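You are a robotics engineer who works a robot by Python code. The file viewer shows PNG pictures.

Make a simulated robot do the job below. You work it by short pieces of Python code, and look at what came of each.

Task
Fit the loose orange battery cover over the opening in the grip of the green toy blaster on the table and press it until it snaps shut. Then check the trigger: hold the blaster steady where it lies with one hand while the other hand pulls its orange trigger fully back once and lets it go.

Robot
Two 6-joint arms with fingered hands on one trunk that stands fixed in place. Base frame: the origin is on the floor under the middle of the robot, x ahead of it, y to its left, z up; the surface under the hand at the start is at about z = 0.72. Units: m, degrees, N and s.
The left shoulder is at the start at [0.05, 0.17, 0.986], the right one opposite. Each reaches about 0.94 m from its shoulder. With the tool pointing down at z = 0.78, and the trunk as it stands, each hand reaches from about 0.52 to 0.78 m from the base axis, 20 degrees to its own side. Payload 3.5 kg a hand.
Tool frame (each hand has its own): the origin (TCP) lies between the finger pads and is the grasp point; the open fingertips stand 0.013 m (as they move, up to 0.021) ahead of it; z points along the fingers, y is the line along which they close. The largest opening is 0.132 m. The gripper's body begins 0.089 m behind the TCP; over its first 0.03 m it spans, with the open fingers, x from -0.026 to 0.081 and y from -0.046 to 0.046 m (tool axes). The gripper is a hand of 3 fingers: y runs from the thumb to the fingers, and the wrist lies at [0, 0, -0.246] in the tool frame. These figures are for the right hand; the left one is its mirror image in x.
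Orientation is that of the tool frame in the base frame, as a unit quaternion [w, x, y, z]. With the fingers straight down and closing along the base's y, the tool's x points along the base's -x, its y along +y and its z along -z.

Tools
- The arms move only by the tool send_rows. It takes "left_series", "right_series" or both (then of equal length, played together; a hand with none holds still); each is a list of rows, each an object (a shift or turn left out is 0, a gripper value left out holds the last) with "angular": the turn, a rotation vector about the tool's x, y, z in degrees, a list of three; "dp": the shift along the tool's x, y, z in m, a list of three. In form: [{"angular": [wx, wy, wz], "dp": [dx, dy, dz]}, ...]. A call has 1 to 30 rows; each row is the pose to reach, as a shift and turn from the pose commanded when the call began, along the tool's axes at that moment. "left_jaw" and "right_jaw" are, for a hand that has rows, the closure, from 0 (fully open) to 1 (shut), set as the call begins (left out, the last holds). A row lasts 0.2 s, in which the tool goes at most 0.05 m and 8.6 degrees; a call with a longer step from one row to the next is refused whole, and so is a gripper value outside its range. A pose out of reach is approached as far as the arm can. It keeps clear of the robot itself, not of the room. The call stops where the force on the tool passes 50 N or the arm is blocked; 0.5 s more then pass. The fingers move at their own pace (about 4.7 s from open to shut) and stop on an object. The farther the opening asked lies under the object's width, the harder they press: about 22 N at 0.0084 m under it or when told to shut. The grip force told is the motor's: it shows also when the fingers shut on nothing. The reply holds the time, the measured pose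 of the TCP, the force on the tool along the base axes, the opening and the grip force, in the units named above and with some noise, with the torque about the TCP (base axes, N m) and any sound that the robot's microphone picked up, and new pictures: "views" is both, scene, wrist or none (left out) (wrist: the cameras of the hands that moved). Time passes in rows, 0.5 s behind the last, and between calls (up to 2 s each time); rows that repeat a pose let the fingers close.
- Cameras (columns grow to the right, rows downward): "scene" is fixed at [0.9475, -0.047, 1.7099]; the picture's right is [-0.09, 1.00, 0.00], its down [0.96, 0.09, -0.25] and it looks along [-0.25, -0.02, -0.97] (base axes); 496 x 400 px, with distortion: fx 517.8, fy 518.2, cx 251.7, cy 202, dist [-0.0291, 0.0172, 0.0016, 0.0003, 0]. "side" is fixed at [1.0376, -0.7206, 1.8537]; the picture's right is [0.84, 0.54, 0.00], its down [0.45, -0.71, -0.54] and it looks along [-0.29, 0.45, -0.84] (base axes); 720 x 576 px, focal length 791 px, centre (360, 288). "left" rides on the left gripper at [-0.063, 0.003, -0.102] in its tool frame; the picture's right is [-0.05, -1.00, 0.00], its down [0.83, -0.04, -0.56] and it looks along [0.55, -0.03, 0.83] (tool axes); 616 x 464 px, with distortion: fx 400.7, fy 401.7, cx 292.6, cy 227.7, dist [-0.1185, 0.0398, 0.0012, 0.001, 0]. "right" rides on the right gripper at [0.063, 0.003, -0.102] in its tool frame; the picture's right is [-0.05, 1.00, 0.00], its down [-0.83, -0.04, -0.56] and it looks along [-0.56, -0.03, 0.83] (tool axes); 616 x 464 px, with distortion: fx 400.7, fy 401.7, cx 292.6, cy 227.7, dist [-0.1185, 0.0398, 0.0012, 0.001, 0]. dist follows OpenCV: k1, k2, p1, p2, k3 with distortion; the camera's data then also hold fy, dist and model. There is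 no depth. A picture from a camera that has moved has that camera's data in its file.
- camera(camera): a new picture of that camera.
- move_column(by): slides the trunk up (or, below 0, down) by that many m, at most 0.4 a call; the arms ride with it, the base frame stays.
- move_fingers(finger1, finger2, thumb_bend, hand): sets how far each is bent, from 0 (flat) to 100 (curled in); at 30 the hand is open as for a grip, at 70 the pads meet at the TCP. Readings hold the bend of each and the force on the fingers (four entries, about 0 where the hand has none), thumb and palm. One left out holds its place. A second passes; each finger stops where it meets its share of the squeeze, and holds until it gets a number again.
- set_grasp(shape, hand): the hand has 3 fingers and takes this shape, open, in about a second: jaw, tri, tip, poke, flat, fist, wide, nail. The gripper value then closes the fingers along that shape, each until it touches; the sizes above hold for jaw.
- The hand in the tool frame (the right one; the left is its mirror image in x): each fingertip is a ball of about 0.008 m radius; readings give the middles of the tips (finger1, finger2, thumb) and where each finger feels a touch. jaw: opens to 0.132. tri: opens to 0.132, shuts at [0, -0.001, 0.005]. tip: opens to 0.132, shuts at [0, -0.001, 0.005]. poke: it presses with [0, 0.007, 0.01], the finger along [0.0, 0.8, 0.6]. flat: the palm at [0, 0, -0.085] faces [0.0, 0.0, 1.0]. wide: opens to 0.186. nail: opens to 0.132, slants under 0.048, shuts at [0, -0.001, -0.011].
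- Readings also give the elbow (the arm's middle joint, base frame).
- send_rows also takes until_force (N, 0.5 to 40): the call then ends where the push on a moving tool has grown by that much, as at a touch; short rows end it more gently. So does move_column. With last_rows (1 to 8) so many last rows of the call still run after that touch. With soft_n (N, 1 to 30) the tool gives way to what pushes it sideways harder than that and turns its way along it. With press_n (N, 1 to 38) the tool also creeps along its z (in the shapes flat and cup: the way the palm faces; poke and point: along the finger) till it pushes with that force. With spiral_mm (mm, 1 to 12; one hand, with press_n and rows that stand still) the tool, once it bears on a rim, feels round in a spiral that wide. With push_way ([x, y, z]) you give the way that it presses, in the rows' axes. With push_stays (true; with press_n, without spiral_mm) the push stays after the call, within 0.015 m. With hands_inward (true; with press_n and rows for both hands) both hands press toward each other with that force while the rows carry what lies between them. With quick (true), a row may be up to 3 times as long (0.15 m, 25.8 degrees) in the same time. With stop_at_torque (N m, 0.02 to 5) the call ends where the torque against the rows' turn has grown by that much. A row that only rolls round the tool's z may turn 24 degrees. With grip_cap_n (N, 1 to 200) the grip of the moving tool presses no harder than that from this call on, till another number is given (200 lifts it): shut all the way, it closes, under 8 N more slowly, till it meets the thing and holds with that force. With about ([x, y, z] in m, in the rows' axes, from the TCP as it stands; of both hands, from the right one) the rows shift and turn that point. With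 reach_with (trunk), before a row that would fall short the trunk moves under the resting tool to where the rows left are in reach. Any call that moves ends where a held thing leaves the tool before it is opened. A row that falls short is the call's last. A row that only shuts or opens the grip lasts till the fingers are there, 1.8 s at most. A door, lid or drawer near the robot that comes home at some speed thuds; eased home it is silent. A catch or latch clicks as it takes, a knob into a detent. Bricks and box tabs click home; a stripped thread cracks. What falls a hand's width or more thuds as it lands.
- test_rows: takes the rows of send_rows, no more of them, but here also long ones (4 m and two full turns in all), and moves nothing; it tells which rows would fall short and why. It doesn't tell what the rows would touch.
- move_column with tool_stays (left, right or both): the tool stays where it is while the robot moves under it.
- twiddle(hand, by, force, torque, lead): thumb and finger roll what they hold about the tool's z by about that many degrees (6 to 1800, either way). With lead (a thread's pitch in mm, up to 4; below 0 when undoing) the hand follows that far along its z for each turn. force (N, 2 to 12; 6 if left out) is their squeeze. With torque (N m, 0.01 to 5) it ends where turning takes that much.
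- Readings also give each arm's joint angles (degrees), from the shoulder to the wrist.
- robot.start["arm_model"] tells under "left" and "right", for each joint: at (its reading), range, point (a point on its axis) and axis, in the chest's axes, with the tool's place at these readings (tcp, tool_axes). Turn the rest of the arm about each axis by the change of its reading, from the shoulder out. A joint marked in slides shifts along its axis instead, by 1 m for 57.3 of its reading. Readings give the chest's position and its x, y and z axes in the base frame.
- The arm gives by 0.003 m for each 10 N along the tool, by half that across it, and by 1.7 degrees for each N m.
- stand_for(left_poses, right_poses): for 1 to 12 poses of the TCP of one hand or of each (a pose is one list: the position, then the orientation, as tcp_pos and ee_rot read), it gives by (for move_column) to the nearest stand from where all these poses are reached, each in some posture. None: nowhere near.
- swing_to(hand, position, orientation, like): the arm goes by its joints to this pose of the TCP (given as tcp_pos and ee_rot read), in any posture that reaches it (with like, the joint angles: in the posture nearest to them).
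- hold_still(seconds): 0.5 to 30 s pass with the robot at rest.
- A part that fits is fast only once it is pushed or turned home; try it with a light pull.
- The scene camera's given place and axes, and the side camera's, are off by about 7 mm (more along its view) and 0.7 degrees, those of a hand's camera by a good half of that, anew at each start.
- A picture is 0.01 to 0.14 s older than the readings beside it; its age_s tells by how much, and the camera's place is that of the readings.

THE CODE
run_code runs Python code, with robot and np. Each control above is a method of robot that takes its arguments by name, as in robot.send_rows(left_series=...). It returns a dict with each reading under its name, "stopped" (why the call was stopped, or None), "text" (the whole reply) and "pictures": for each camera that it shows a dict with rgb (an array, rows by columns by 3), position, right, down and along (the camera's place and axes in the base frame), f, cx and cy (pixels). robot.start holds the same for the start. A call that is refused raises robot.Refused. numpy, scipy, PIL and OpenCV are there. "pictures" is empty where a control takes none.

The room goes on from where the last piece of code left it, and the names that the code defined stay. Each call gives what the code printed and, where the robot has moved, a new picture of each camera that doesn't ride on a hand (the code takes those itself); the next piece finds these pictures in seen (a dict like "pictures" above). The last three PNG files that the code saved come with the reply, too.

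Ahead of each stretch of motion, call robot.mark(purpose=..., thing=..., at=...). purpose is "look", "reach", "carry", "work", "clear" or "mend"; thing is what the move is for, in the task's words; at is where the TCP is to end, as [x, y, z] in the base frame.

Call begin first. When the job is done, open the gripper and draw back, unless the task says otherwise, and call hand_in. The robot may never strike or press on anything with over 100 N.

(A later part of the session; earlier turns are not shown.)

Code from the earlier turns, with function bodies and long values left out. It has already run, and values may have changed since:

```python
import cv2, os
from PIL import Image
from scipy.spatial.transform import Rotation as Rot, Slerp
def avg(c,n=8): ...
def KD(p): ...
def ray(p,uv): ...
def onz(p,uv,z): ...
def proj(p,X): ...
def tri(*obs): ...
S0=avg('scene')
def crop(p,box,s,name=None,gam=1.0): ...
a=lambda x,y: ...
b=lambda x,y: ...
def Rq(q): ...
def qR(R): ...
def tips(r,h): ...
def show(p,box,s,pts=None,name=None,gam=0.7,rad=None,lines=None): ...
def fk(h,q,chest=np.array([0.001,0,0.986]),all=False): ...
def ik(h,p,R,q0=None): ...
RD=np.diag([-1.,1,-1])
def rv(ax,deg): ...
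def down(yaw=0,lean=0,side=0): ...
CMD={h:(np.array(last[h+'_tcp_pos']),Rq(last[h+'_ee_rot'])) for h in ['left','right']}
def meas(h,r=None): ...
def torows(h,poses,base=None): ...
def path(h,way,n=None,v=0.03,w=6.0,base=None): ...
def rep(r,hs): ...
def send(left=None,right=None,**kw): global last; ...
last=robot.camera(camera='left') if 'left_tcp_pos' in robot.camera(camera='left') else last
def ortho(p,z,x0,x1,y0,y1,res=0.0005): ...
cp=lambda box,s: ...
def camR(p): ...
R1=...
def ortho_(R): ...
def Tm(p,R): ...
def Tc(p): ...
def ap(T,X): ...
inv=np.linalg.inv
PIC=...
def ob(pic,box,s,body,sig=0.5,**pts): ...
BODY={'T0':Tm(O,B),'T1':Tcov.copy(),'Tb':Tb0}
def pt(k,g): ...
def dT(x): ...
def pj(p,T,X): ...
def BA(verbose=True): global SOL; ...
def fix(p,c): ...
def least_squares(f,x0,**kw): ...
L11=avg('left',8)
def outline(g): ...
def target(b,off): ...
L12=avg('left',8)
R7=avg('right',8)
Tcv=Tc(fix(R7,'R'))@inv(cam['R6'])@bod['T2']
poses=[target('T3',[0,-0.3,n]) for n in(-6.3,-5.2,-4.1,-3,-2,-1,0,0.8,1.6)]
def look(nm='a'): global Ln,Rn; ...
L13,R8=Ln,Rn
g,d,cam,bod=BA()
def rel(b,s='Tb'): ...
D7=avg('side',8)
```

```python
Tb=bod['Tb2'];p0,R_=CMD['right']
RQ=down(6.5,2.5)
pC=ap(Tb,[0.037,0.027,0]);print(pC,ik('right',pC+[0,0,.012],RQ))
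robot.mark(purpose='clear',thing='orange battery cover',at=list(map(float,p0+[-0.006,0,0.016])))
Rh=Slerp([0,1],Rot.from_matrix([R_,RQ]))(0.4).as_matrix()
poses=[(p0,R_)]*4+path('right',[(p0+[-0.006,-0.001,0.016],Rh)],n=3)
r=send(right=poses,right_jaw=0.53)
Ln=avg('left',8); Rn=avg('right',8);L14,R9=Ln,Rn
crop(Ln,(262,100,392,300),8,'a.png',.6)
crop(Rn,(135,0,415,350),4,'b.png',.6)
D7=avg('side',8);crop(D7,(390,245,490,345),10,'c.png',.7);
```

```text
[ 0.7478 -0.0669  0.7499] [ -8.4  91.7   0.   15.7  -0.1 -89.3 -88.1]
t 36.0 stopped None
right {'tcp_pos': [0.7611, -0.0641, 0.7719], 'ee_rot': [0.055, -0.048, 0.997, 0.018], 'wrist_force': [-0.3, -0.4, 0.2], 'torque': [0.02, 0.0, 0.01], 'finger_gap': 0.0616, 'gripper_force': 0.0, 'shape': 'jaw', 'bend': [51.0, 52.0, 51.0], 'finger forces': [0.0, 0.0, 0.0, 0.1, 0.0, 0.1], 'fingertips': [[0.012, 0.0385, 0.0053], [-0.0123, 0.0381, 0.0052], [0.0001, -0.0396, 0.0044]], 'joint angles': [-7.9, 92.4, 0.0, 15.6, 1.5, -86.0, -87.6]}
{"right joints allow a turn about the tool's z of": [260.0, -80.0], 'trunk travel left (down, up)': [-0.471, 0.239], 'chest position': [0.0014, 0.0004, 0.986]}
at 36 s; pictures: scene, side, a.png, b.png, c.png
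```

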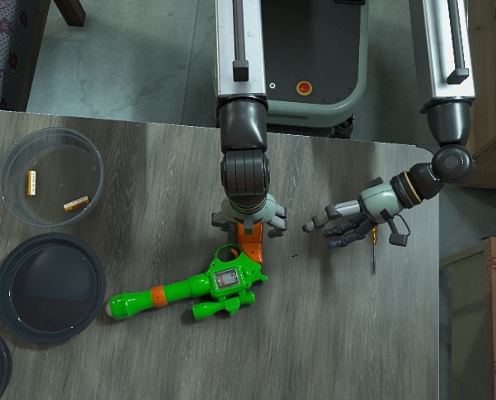

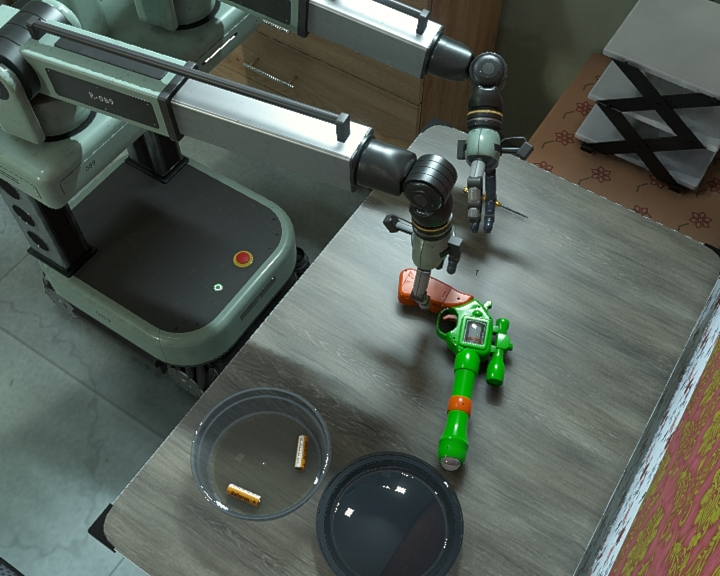

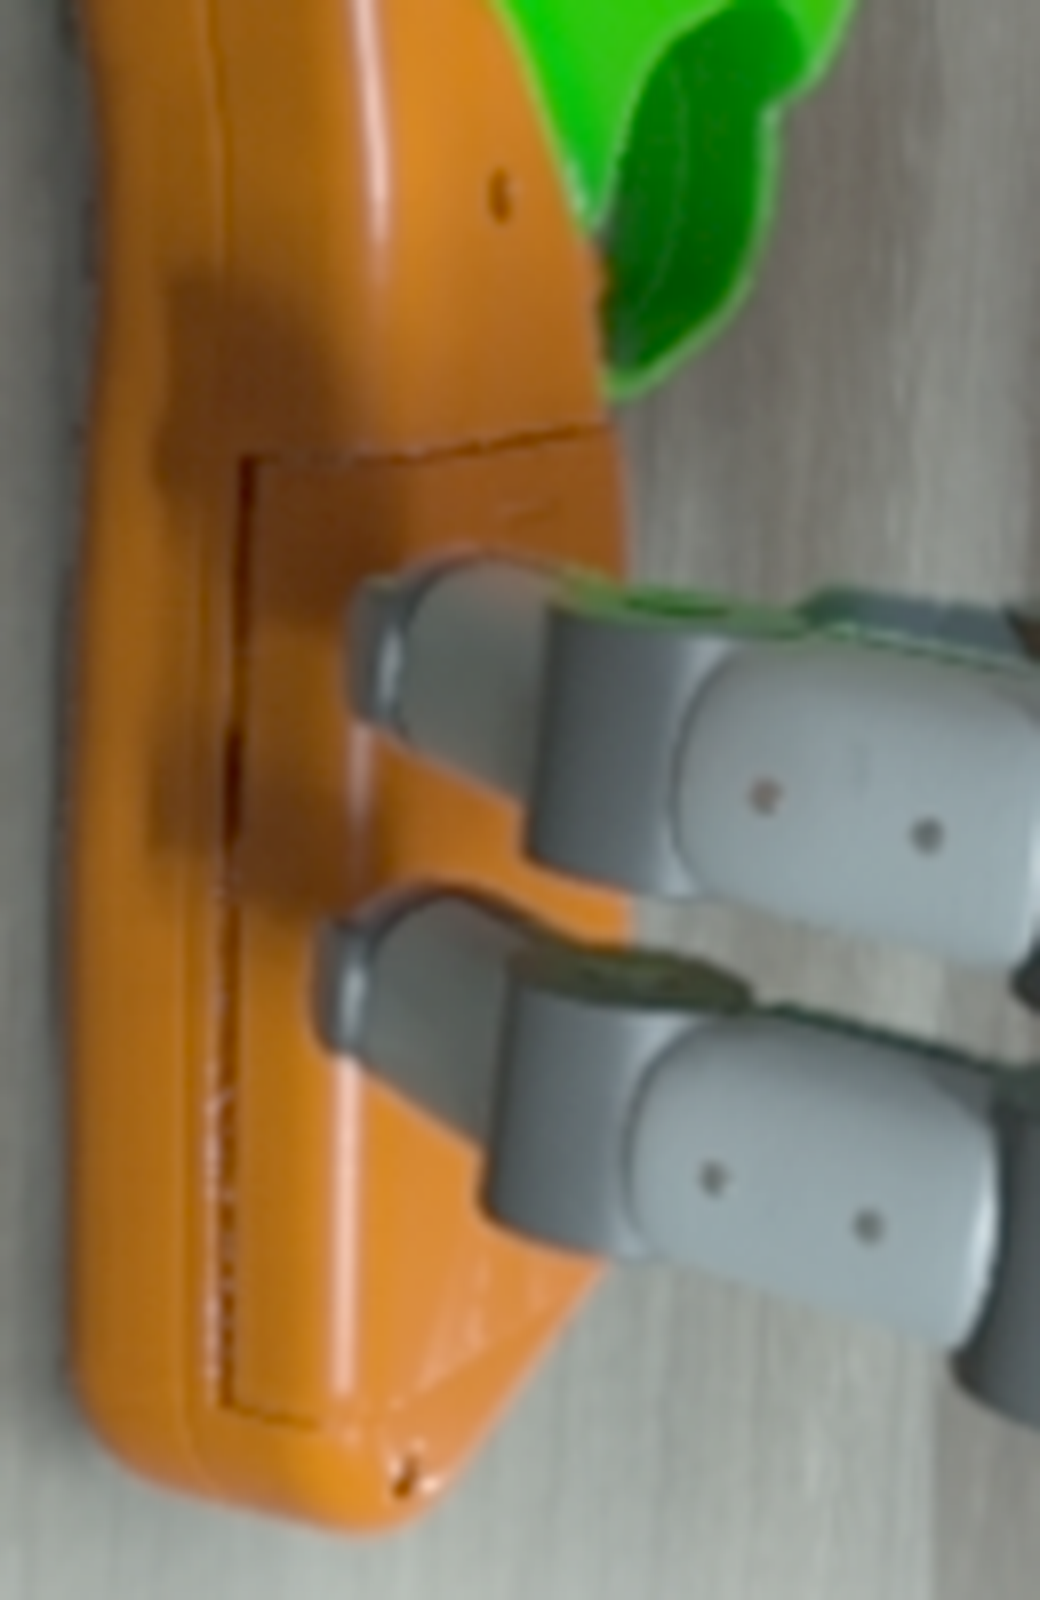

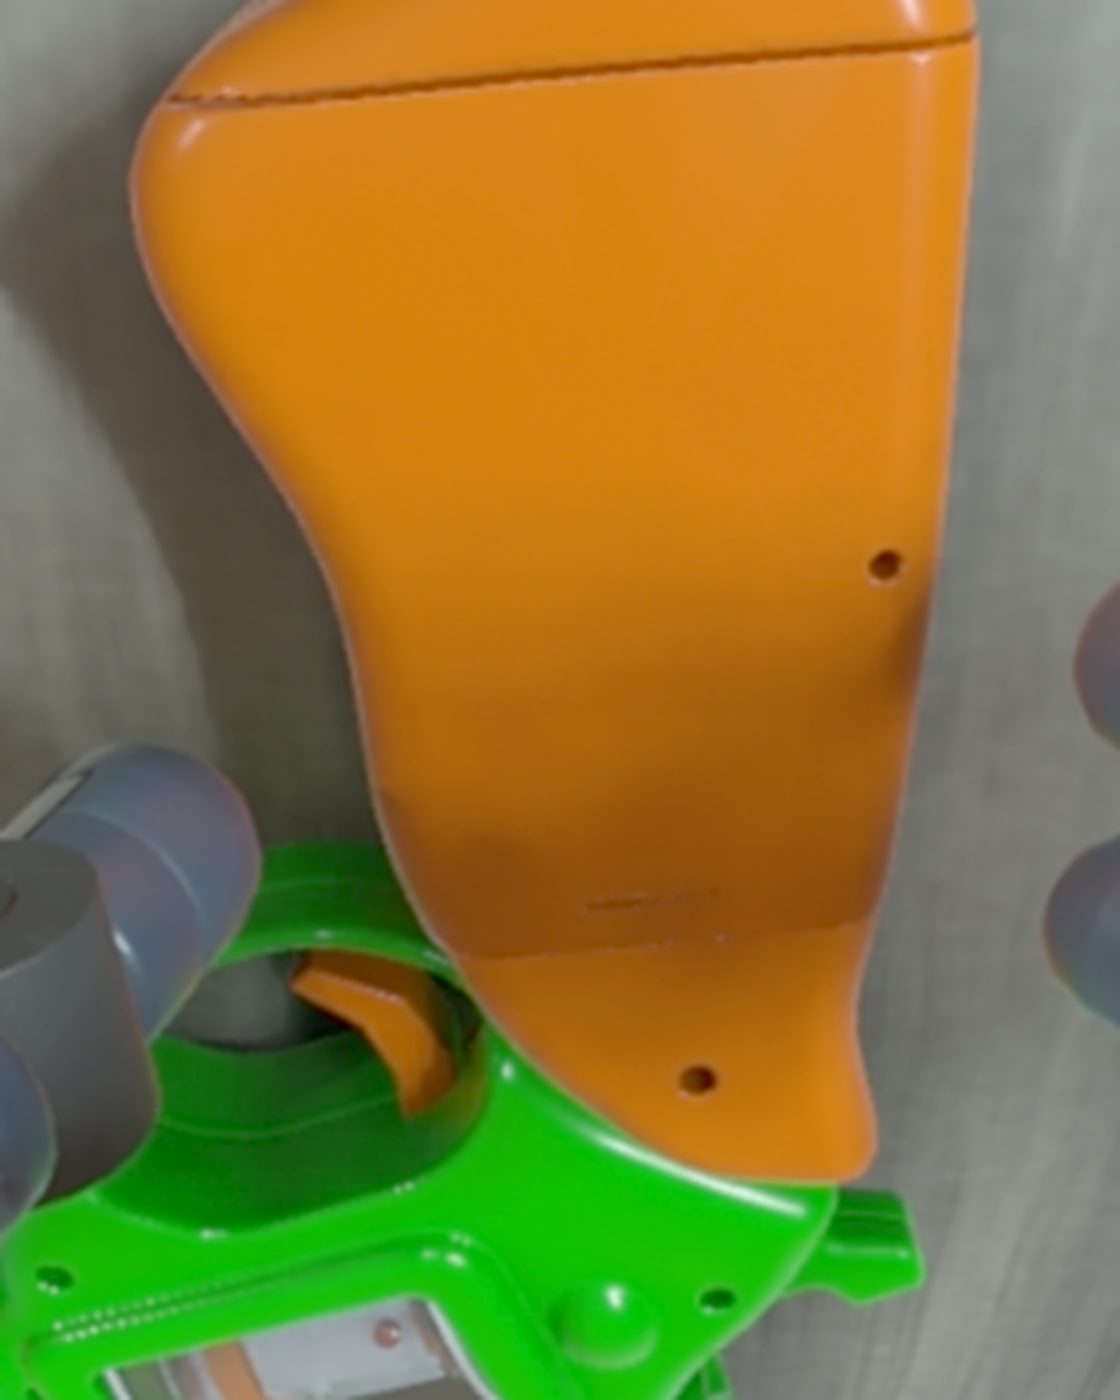

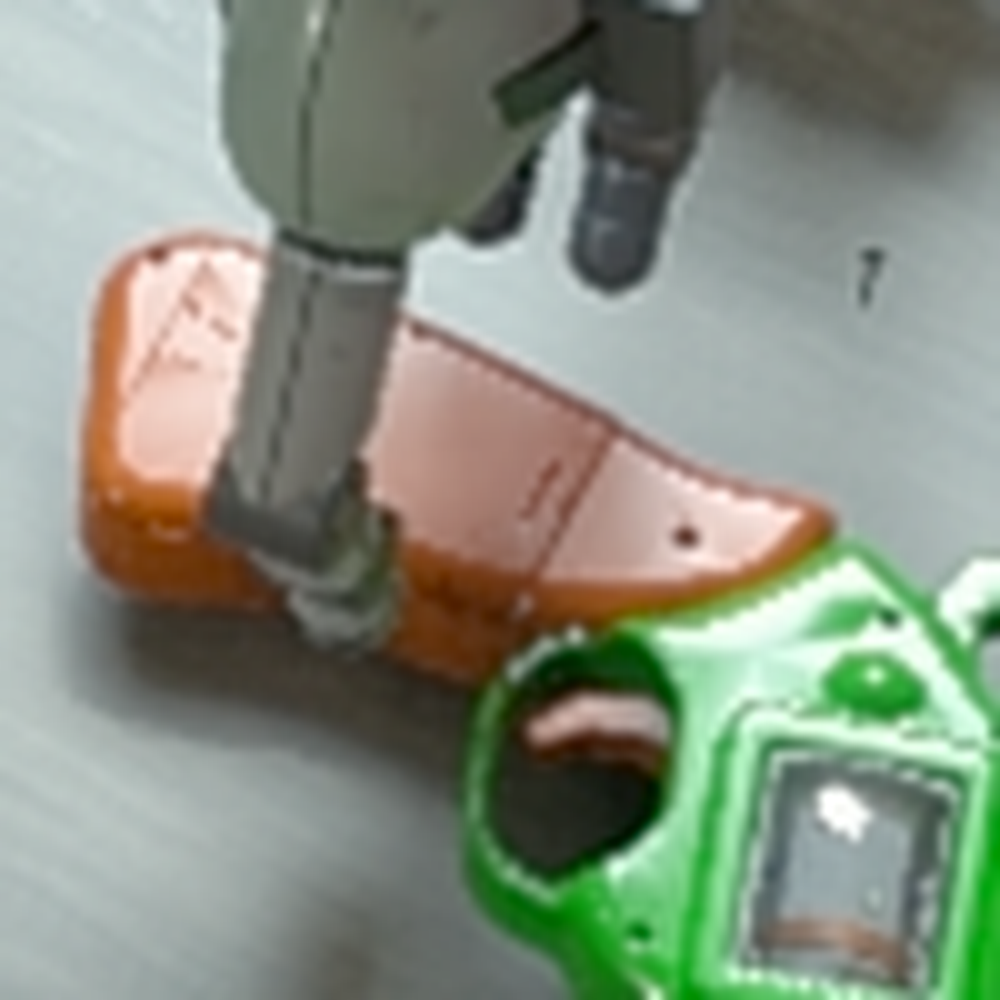

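```python
pQ=pC+np.array([0.001,0.0015,0.0195])
robot.mark(purpose='work',thing='orange battery cover',at=list(map(float,pQ-[0,0,0.006])))
r=send(right=path('right',[(pQ,RQ)],n=7),right_jaw=0.92)
r=send(right=[(pQ-np.array([0,0,d_]),RQ) for d_ in np.arange(1,13)*0.0012],until_force=14)
print([l for l in r['text'].split('\n') if not l.startswith(('left','right'))])
def look2():
    global Ln,Rn
    Ln=avg('left',6); Rn=avg('right',6)
    crop(Ln,(262,100,392,300),6,'a.png',.6)
    crop(Rn,(100,0,450,400),3,'b.png',.6)
look2()
```

```text
t 37.7 stopped None
right {'tcp_pos': [0.7482, -0.0663, 0.768], 'ee_rot': [0.023, -0.056, 0.998, 0.002], 'wrist_force': [0.5, -0.2, -0.9], 'torque': [0.03, 0.03, 0.02], 'finger_gap': 0.0108, 'gripper_force': 0.0, 'shape': 'jaw', 'bend': [67.0, 67.0, 67.0], 'finger forces': [0.0, 0.0, 0.0, 0.0, 0.0, 0.0], 'fingertips': [[0.0129, 0.0135, 0.0051], [-0.0107, 0.0126, 0.005], [0.0002, -0.0143, 0.0044]], 'joint angles': [-8.5, 92.4, 0.0, 15.7, 0.0, -89.8, -87.9]}
{"right joints allow a turn about the tool's z of": [260.0, -80.0], 'trunk travel left (down, up)': [-0.471, 0.239], 'chest position': [0.0013, 0.0004, 0.986]}
t 40.4 stopped stopped in row 11 (right hand): the force on the tool changed by as much as was asked; the commanded pose now lies on the row's line, as far along as the tool got
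right {'tcp_pos': [0.7483, -0.0653, 0.7656], 'ee_rot': [0.022, -0.055, 0.998, 0.001], 'wrist_force': [-1.2, 0.1, 4.2], 'torque': [-0.05, 0.02, 0.0], 'finger_gap': 0.0094, 'gripper_force': 0.0, 'shape': 'jaw', 'bend': [66.0, 67.0, 67.0], 'finger forces': [0.2, 0.0, 0.1, 0.0, 3.8, 0.0], 'fingertips': [[0.0118, 0.0139, 0.0057], [-0.0107, 0.0126, 0.005], [0.0002, -0.0143, 0.0044]], 'touch': [None, None, [0.0055, -0.0162, 0.0152]], 'joint angles': [-8.5, 92.1, 0.0, 15.8, -0.1, -89.7, -87.8]}
{"right joints allow a turn about the tool's z of": [260.0, -80.0], 'trunk travel left (down, up)': [-0.472, 0.238], 'chest position': [0.001, 0.0005, 0.9858], 'heard': 'snap', 'stopped in row 11 (right hand)': "the force on the tool changed by as much as was asked; the commanded pose now lies on the row's line, as far along as the tool got"}
['t: 40.4', 'trunk travel left (down, up): [-0.472, 0.238]', 'chest position: [0.001, 0.0005, 0.9858]', 'chest axes: [[1.0, 0.0, -0.0001], [0.0, 1.0, -0.0003], [0.0001, 0.0003, 1.0]]', 'heard: snap', "stopped in row 11 (right hand): the force on the tool changed by as much as was asked; the commanded pose now lies on the row's line, as far along as the tool got"]
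at 40 s; pictures: scene, side, a.png, b.png
```

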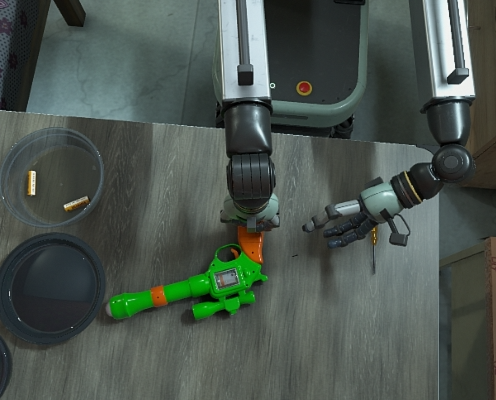

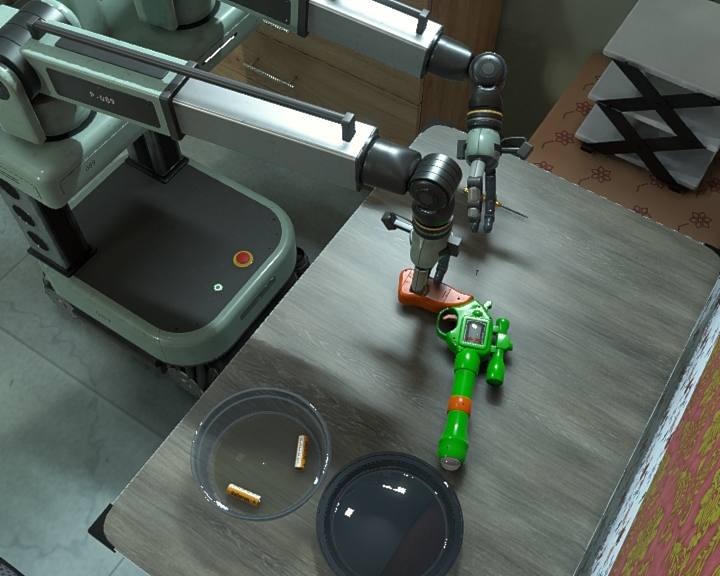

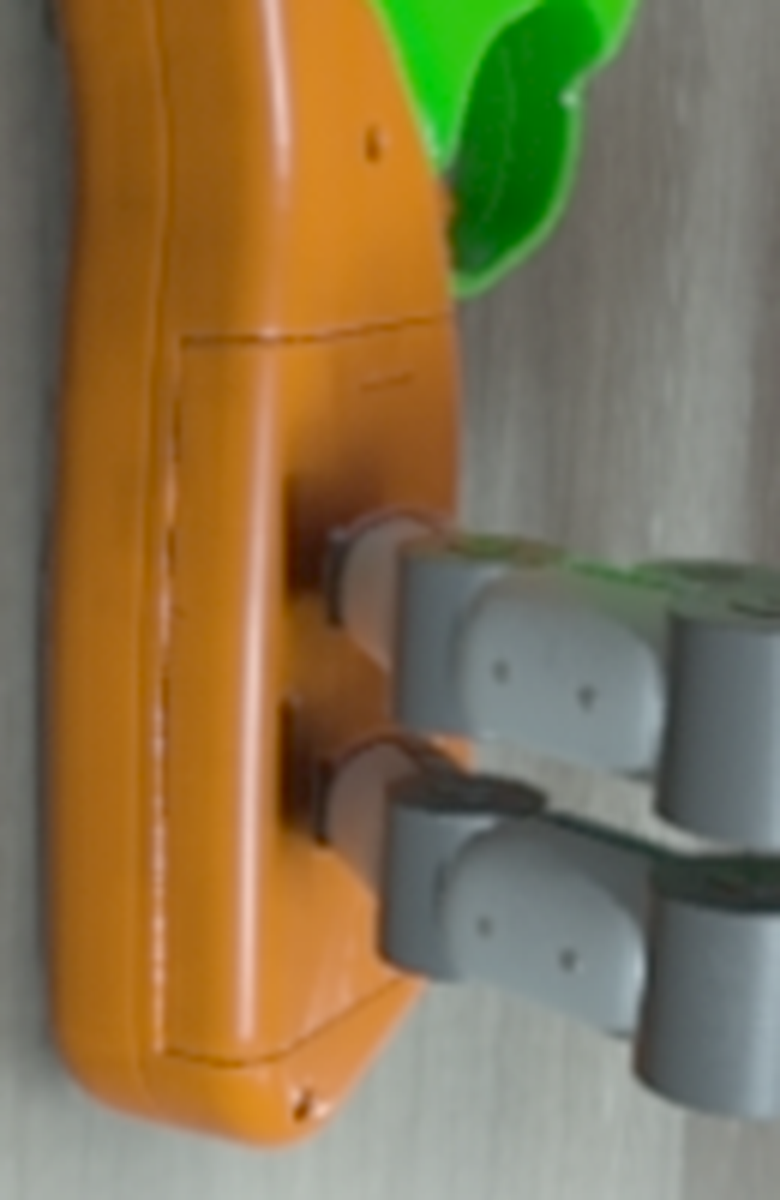

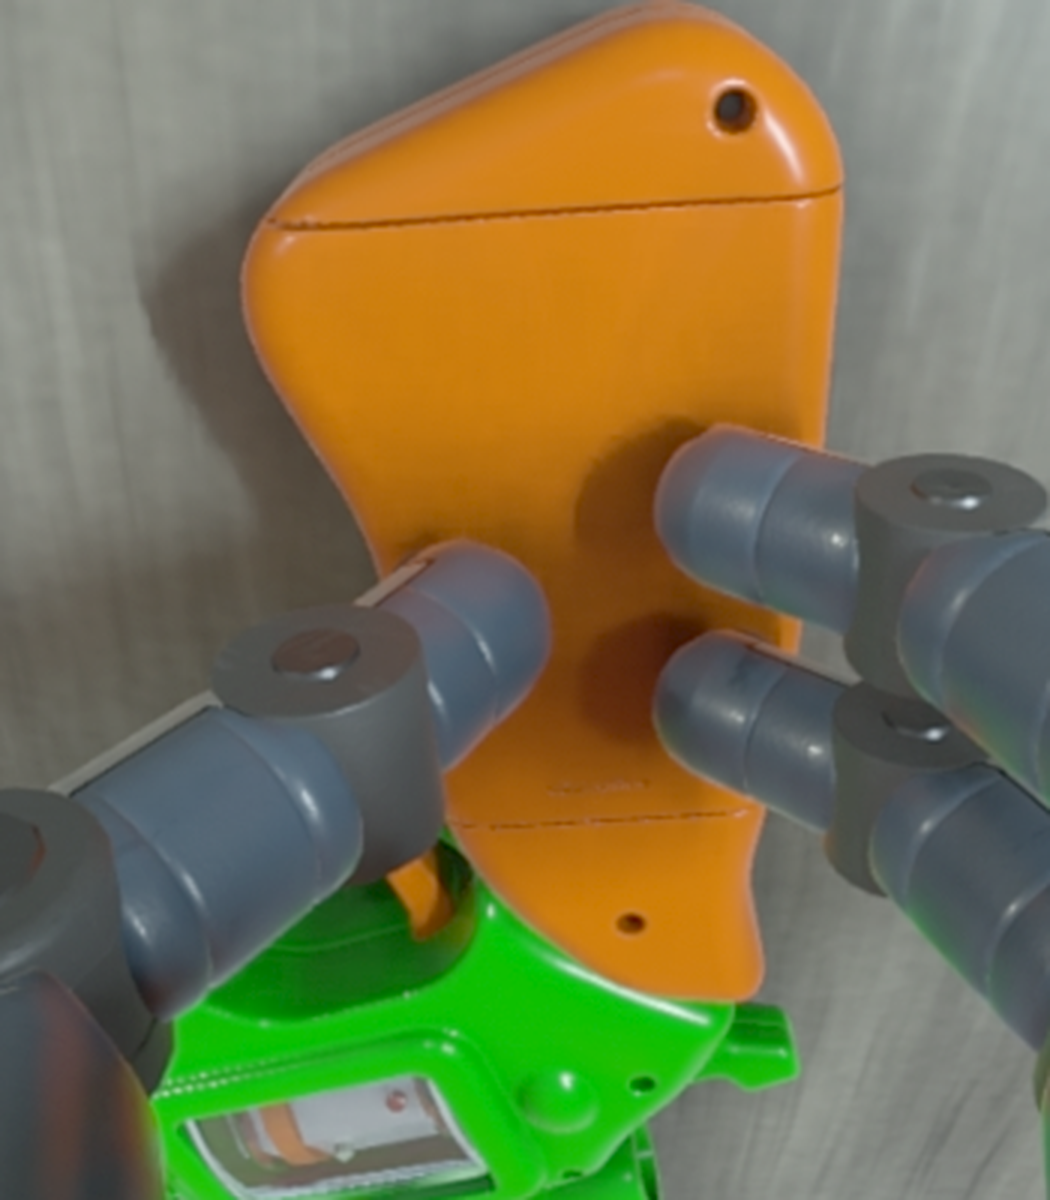

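```python
L15,R10=Ln,Rn
S8=avg('scene');D8=avg('side')
def grid(im,x0,y0,res,step=0.01):
    im=im.copy()
    for k in range(0,60):
        u=int(round(k*step/res))
        if u<im.shape[0]: cv2.putText(im,'%.2f'%(x0+k*step),(0,u+4),0,.4,(255,255,255))
        if u<im.shape[1] and k%2==0: cv2.putText(im,'%.2f'%(y0+k*step),(u-18,12),0,.4,(255,255,0))
        for j in range(60): cv2.circle(im,(int(round(j*step/res)),u),1,(255,255,255),-1)
    return im
Image.fromarray(np.hstack([grid(ortho(fix(p,c),.741,.77,.86,-.15,-.06,.00015),.77,-.15,.00015) for p,c in((R9,'R'),(S8,'S'),(D8,'D'))])).save('a.png')
Image.fromarray(np.vstack([grid(ortho(fix(p,c),.74,.74,.96,-.36,0,.0004),.74,-.36,.0004,.02) for p,c in((R1,'R'),(S8,'S'),(D8,'D'))])).save('b.png')
print(tri((fix(R9,'R'),cp((135,0),4)(293,985)),(fix(D8,'D'),cp((390,245),10)(530,738)),(fix(S0,'S'),cp((205,190),10)(258,598))))
print(tri((fix(R9,'R'),cp((135,0),4)(410,1118)),(fix(R1,'R'),cp((195,35),6)(421,1262)),(fix(R10,'R'),cp((100,0),3)(419,942)),(fix(R8,'R'),cp((135,0),4)(403,1170))))
```

```text
(array([ 0.8002, -0.0985,  0.7408]), [0.0007, 0.0011, 0.0007])
(array([ 0.8238, -0.0875,  0.7375]), [0.0003, 0.001, 0.0004, 0.001])
at 40 s; pictures: a.png, b.png
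```

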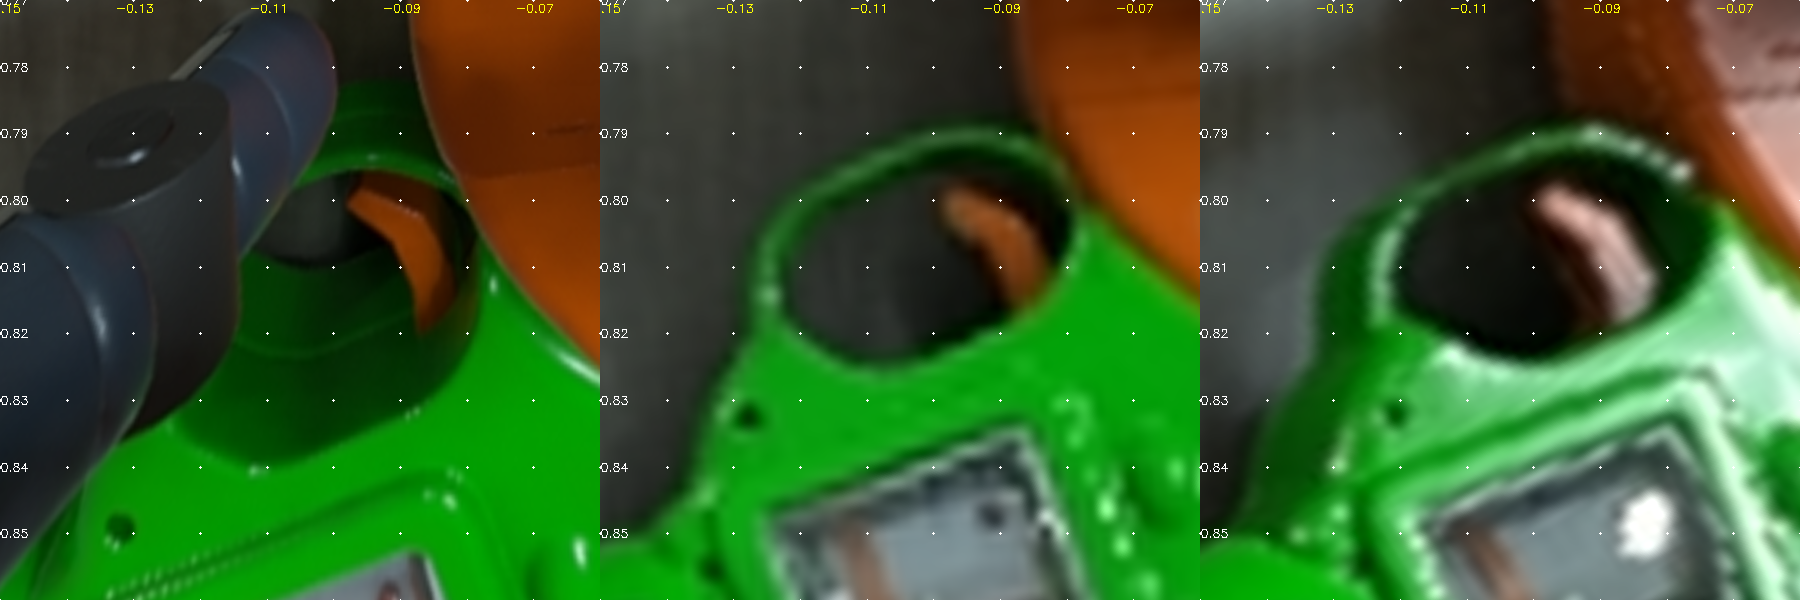

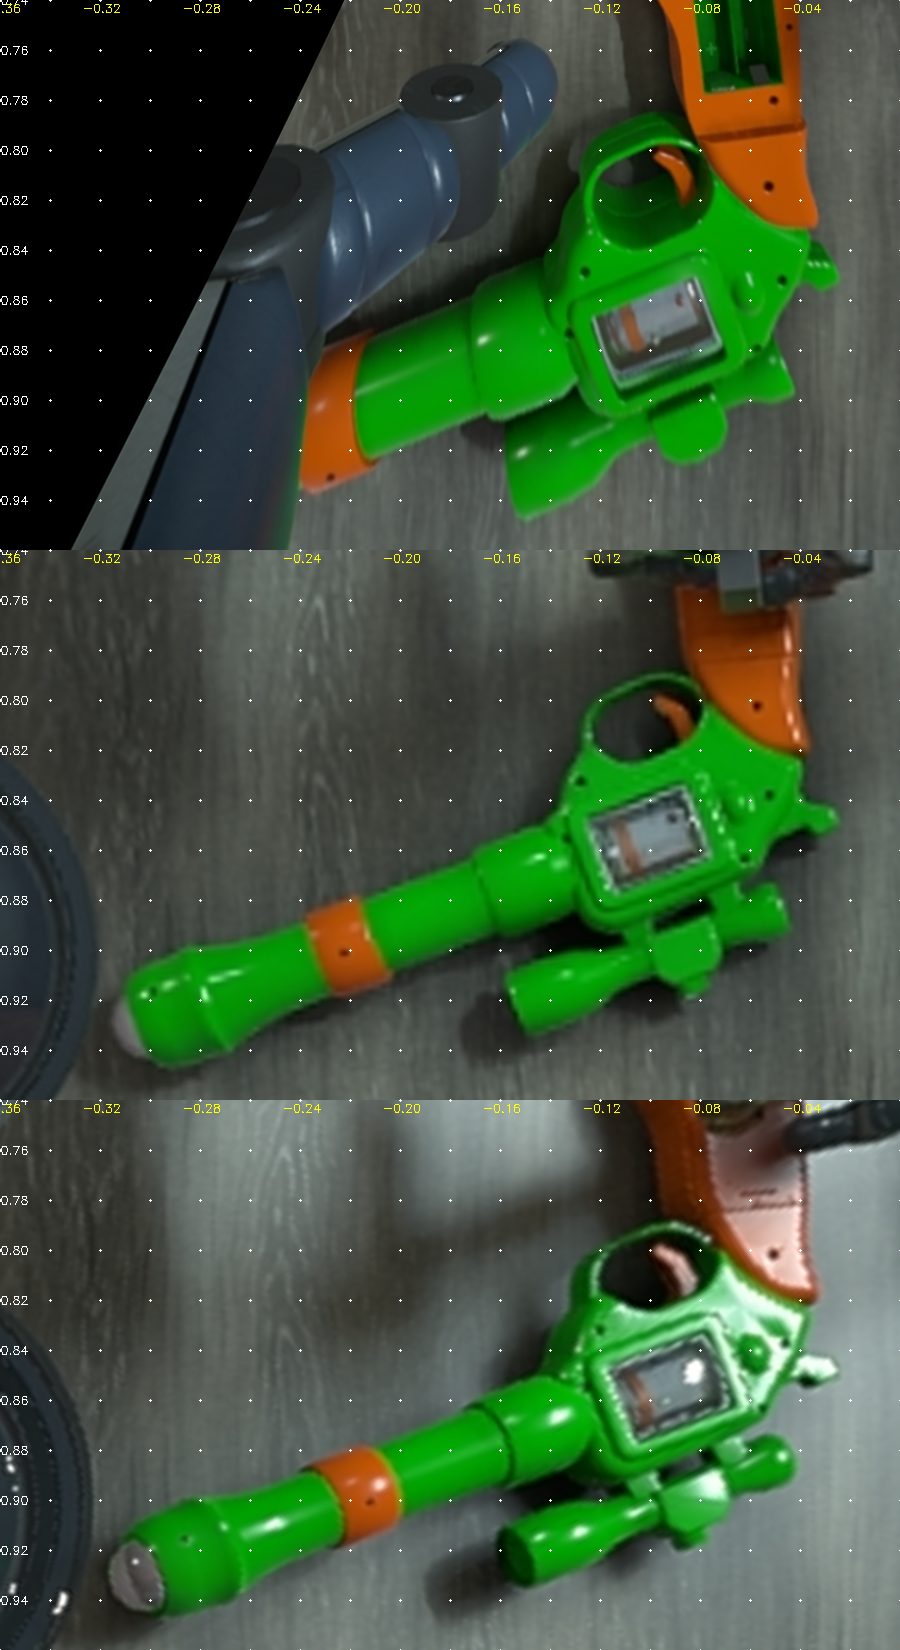

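```python
Tmount=Tm([0.0635,0.0035,-0.102],np.array([[-0.0512,0.9987,0],[-0.8304,-0.0426,-0.5556],[-0.5548,-0.0284,0.8315]]).T)@dT(d['R'])
pc=dict(R1);pc.update(position=Tmount[:3,3],right=Tmount[:3,0],down=Tmount[:3,1],along=Tmount[:3,2])
def onx(uv,x): o,dd=ray(pc,uv);return (o+dd*(x-o[0])/dd[0])*1000
f=cp((0,0),2.5)
print('b30',onx(f(85,578),.012),onx(f(35,780),.013))
print('b48',onx(f(268,571),.012),onx(f(-5,785),.013),'ball',onx(f(380,542),0))
print('b57',onx(f(382,560),.012),onx(f(80,765),.013),'ball',onx(f(497,533),0))
print('fing57',onx(f(1197,410),.0215),onx(f(1475,590),.0225),onx(f(1003,415),.012))
bd=np.array([-0.353,0.936,0]);bn=np.array([0.936,0.353,0])
tipS=np.array([0.8112,-0.1062,0.738])
for yaw,al in[(25,30),(30,30),(35,28),(21,33)]:
    R=rv([0,0,1],yaw)@rv([1,0,0],-al)@RD
    p=tipS-R@[0,-0.0455,0.004];print(yaw,al,p,ik('left',p,R))
pBar=np.array([0.886,-0.190,0.741])
for le,sd_ in[(34,0),(36,10),(38,15)]:
    R=rv(bd,-le)@rv(bn,sd_)@down(-69.3)
    p=pBar-R@[0,0,0.009];print(le,sd_,p,R[:,2],ik('right',p,R),'cam',p+R@[.072,0,-.105],'thumb',p+R@[0,-.023,.004],p+R@[0,-.035,.004])
```

```text
b30 [ 12.     -66.5682 -19.8781] [ 13.     -53.4567 -49.6033]
b48 [ 12.     -46.3833 -20.3662] [ 13.     -56.5755 -50.0486] ball [  0.     -45.1624   3.9578]
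b57 [ 12.     -34.9188 -19.428 ] [ 13.     -50.5295 -48.0883] ball [  0.     -30.3422   4.6346]
fing57 [ 21.5    44.333 -14.696] [ 22.5     51.4779 -46.7259] [12.     31.1269  5.7299]
25 30 [ 0.7937 -0.0687  0.7187] [-10.4  85.5  -0.   16.3  25.8 -69.1 119.6]
30 30 [ 0.7905 -0.0703  0.7187] [-11.2  85.5  -0.   15.7  24.2 -66.7 125.2]
35 28 [ 0.7871 -0.0718  0.7202] [-12.4  85.9   0.   15.3  20.4 -66.  132.3]
21 33 [ 0.7967 -0.0685  0.7166] [ -9.2  84.9   0.   16.6  30.1 -69.6 113.4]
34 0 [ 0.8813 -0.1918  0.7485] [ 0.5232  0.1973 -0.829 ] [  5.7  87.2  -0.   16.4  17.2 -57.3 -31.9] cam [ 0.8009 -0.1451  0.8355] thumb [ 0.8655 -0.1977  0.7323] [ 0.8562 -0.2012  0.7256]
36 10 [ 0.8817 -0.1933  0.7482] [ 0.4803  0.3667 -0.7967] [  9.1  86.6  -0.   17.4  29.6 -62.5 -41.3] cam [ 0.7993 -0.1681  0.8419] thumb [ 0.8662 -0.1984  0.7315] [ 0.8571 -0.2018  0.7244]
38 15 [ 0.8818 -0.1941  0.7479] [ 0.4651  0.452  -0.7612] [ 10.7  86.    0.   17.8  35.9 -64.8 -46.1] cam [ 0.7977 -0.1805  0.8424] thumb [ 0.8667 -0.1987  0.7306] [ 0.8579 -0.202   0.7233]
at 40 s; pictures: none, as the robot has not moved
```

```python
def o2(p,c,px,py): return proj(fix(p,c),[0.74+py*.0004,-.36+px*.0004,.74])[0]
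print('ring hole',tri((fix(R1,'R'),o2(R1,'R',330,477)),(fix(S8,'S'),o2(S8,'S',344,951-550)),(fix(D8,'D'),o2(D8,'D',370,1501-1100))))
bd/=np.linalg.norm(bd);bn/=np.linalg.norm(bn);ez=np.array([0,0,1.])
G=lambda n,d_,z:bn*n+bd*d_+ez*z
RH=down(20.7,33,1.5);pH=G(0.7618,-0.469,0.740)-RH[:,2]*0.030
print(pH,ik('right',pH,RH))
RT=down(20.7,25.5,-2);th=np.array([0,-0.0645,0.004])
tip0=G(0.7232,-0.3855,0.739);pT=tip0-RT@th
print(tip0,pT,ik('left',pT,RT),ik('left',pT+ez*.03,RT),[pT+RT@[s*.012,.063,.005] for s in(1,-1)])
p0,R_=CMD['right'];Rm=Slerp([0,1],Rot.from_matrix([R_,RH]))([0.12,0.6,0.95]).as_matrix()
pr=path('right',[(p0+[0.008,-0.008,0.018],Rm[0]),([0.81,-0.128,0.795],Rm[1]),(pH+[-0.008,0.002,0.019],Rm[2]),(pH+ez*0.005,RH)],n=17)
p0,R_=CMD['left'];Rm=Slerp([0,1],Rot.from_matrix([R_,RT]))([0.6]).as_matrix()
pl=[CMD['left']]*4+path('left',[([0.778,-0.005,0.797],Rm[0]),(pT+ez*0.028,RT)],n=13)
t=robot.test_rows(left_series=torows('left',pl),right_series=torows('right',pr));print(t['text'])
def balls(p,R,y,sx):
    L=[((0,-y,.004),.011),((0,-max(y*.9,.025),-.02),.014),((0,-.052,-.05),.016),((0,0,-.11),.046),((0,0,-.18),.04),((0,0,-.246),.05),((sx*.068,0,-.108),.022),((-sx*.05,0,-.115),.022)]
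    for s in(1,-1): L+=[((s*.012,y,.005),.009),((s*.012,y+.012,-.015),.013),((s*.012,max(.048,y*.95),-.047),.015)]
    return np.array([p+R@c for c,_ in L]),np.array([r for _,r in L])
print([round(float((np.linalg.norm(A[:,None]-Bb[None],axis=2)-ra[:,None]-rb[None]).min()),3) for (A,ra),(Bb,rb) in[(balls(*a_,.064,-1),balls(*b_,.014,1)) for a_,b_ in zip(pl+[(pT,RT)],pr+[(pH,RH)])]])
```

```text
ring hole (array([ 0.9023, -0.2197,  0.7592]), [0.0007, 0.0011, 0.0011])
[ 0.8633 -0.1765  0.7652] [   5.    88.7   -0.    15.6   17.4  -60.2 -121. ]
[ 0.8127 -0.1055  0.739 ] [ 0.7892 -0.0453  0.7406] [-21.   88.    0.   15.  -16.3 -67.9 134.8] [-21.   90.5  -0.   15.  -16.1 -70.4 134. ] [array([0.7597, 0.0107, 0.7289]), array([0.78  , 0.0183, 0.7392])]
every row is in reach
left fingertips at the last pose, as now bent (base frame): [[0.787, 0.002, 0.769], [0.766, -0.006, 0.759], [0.806, -0.087, 0.768]]
right fingertips at the last pose, as now bent (base frame): [[0.853, -0.166, 0.757], [0.872, -0.16, 0.771], [0.872, -0.189, 0.765]]
[0.032, 0.029, 0.029, 0.033, 0.034, 0.033, 0.028, 0.025, 0.024, 0.024, 0.027, 0.031, 0.034, 0.032, 0.027, 0.022, 0.019, 0.023]
at 40 s; pictures: scene, side
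```

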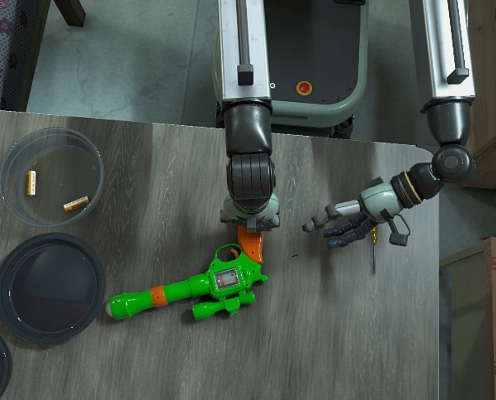

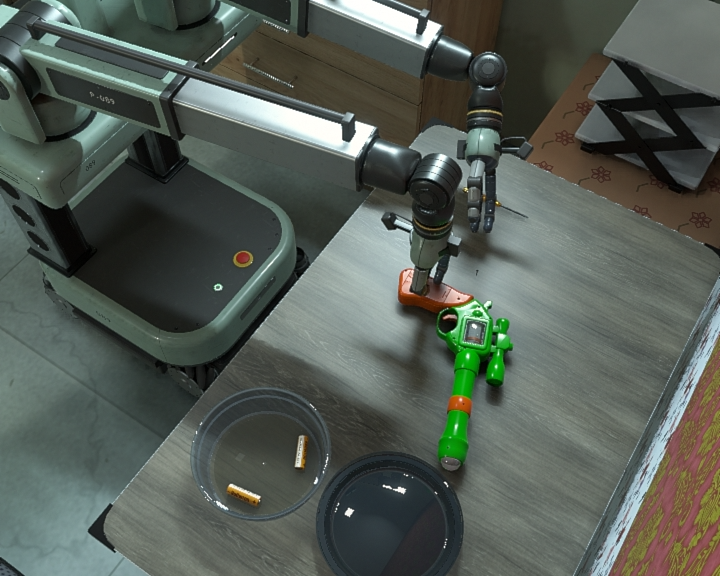

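```python
RH=down(20.7,33.5,2.5);pH=G(0.7625,-0.470,0.7405)-RH[:,2]*0.030
RT=down(20.7,25.5,0.5);pT=tip0-RT@th
print(ik('right',pH,RH),ik('left',pT,RT),[pT+RT@[s*.012,.063,.005] for s in(1,-1)])
p0,R_=CMD['right'];Rm=Slerp([0,1],Rot.from_matrix([R_,RH]))([0.12,0.6,0.95]).as_matrix()
pr=path('right',[(p0+[0.008,-0.008,0.018],Rm[0]),([0.81,-0.131,0.795],Rm[1]),(pH+[-0.008,0.001,0.019],Rm[2]),(pH+ez*0.005,RH)],n=17)
p0,R_=CMD['left'];Rm=Slerp([0,1],Rot.from_matrix([R_,RT]))([0.6]).as_matrix()
pl=[CMD['left']]*4+path('left',[([0.778,-0.002,0.797],Rm[0]),(pT+ez*0.026,RT)],n=14)
pr=pr+[pr[-1]]
t=robot.test_rows(left_series=torows('left',pl),right_series=torows('right',pr));print(t['text'])
cl=[round(float((np.linalg.norm(A[:,None]-Bb[None],axis=2)-ra[:,None]-rb[None]).min()),3) for (A,ra),(Bb,rb) in[(balls(*a_,.064,-1),balls(*b_,.014,1)) for a_,b_ in zip(pl+[(pT,RT)],pr+[(pH,RH)])]];print(cl)
if 'short' not in t['text'] and min(cl)>0.012:
    robot.mark(purpose='reach',thing='green toy blaster',at=list(map(float,pH)))
    r=send(left=pl,right=pr,left_jaw=0.155)
    L16=avg('left',6);R11=avg('right',6);S9=avg('scene',6);D9=avg('side',6)
    Image.fromarray(np.hstack([show(fix(L16,'L'),(0,0,616,464),1.5,[tip0,tips(last,'left')[2]],rad=.0093),show(fix(R11,'R'),(0,0,616,464),1.5)])).save('a.png')
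    Image.fromarray(np.hstack([crop(S9,(150,210,290,330),6,None,.8),crop(D9,(390,250,530,430),4,None,.8)])).save('b.png')
```

```text
[   5.5   88.7    0.    15.7   19.   -60.4 -122.2] [-21.8  88.2  -0.   15.4 -18.4 -70.2 136.1] [array([0.7575, 0.0099, 0.7339]), array([0.7777, 0.0176, 0.7443])]
every row is in reach
left fingertips at the last pose, as now bent (base frame): [[0.785, 0.001, 0.772], [0.764, -0.006, 0.761], [0.806, -0.087, 0.767]]
right fingertips at the last pose, as now bent (base frame): [[0.854, -0.167, 0.758], [0.873, -0.161, 0.772], [0.873, -0.19, 0.765]]
[0.032, 0.029, 0.029, 0.033, 0.036, 0.036, 0.033, 0.032, 0.033, 0.035, 0.038, 0.042, 0.044, 0.043, 0.039, 0.029, 0.023, 0.021, 0.023]
t 44.7 stopped None
left {'tcp_pos': [0.7887, -0.0456, 0.7706], 'ee_rot': [0.216, -0.174, 0.96, 0.043], 'wrist_force': [0.3, 0.2, -0.4], 'torque': [0.01, 0.01, 0.02], 'finger_gap': 0.112, 'gripper_force': 0.0, 'shape': 'jaw', 'bend': [36.0, 36.0, 36.0], 'finger forces': [0.0, 0.0, 0.1, 0.0, 0.0, 0.1], 'fingertips': [[-0.0118, 0.0643, 0.0051], [0.0117, 0.0643, 0.0051], [0.0001, -0.0643, 0.0037]], 'joint angles': [-21.6, 90.7, 0.0, 15.4, -17.9, -72.3, 134.8]}
right {'tcp_pos': [0.8675, -0.1804, 0.7677], 'ee_rot': [0.281, -0.179, 0.94, 0.072], 'wrist_force': [-0.9, -0.5, 1.7], 'torque': [0.02, 0.01, 0.03], 'finger_gap': 0.0099, 'gripper_force': 0.0, 'shape': 'jaw', 'bend': [67.0, 67.0, 67.0], 'finger forces': [1.7, 0.0, 0.1, 0.0, 0.0, 0.1], 'fingertips': [[0.0113, 0.0124, 0.0048], [-0.0107, 0.0126, 0.005], [0.0003, -0.0155, 0.0038]], 'touch': [[0.0063, 0.0116, 0.0155], None, None], 'joint angles': [5.5, 89.0, 0.0, 15.8, 19.1, -60.6, -122.4]}
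{"left joints allow a turn about the tool's z of": [300.0, -30.0], "right joints allow a turn about the tool's z of": [290.0, -50.0], 'trunk travel left (down, up)': [-0.472, 0.238], 'chest position': [0.0012, -0.0001, 0.986]}
at 45 s; pictures: scene, side, a.png, b.png
```

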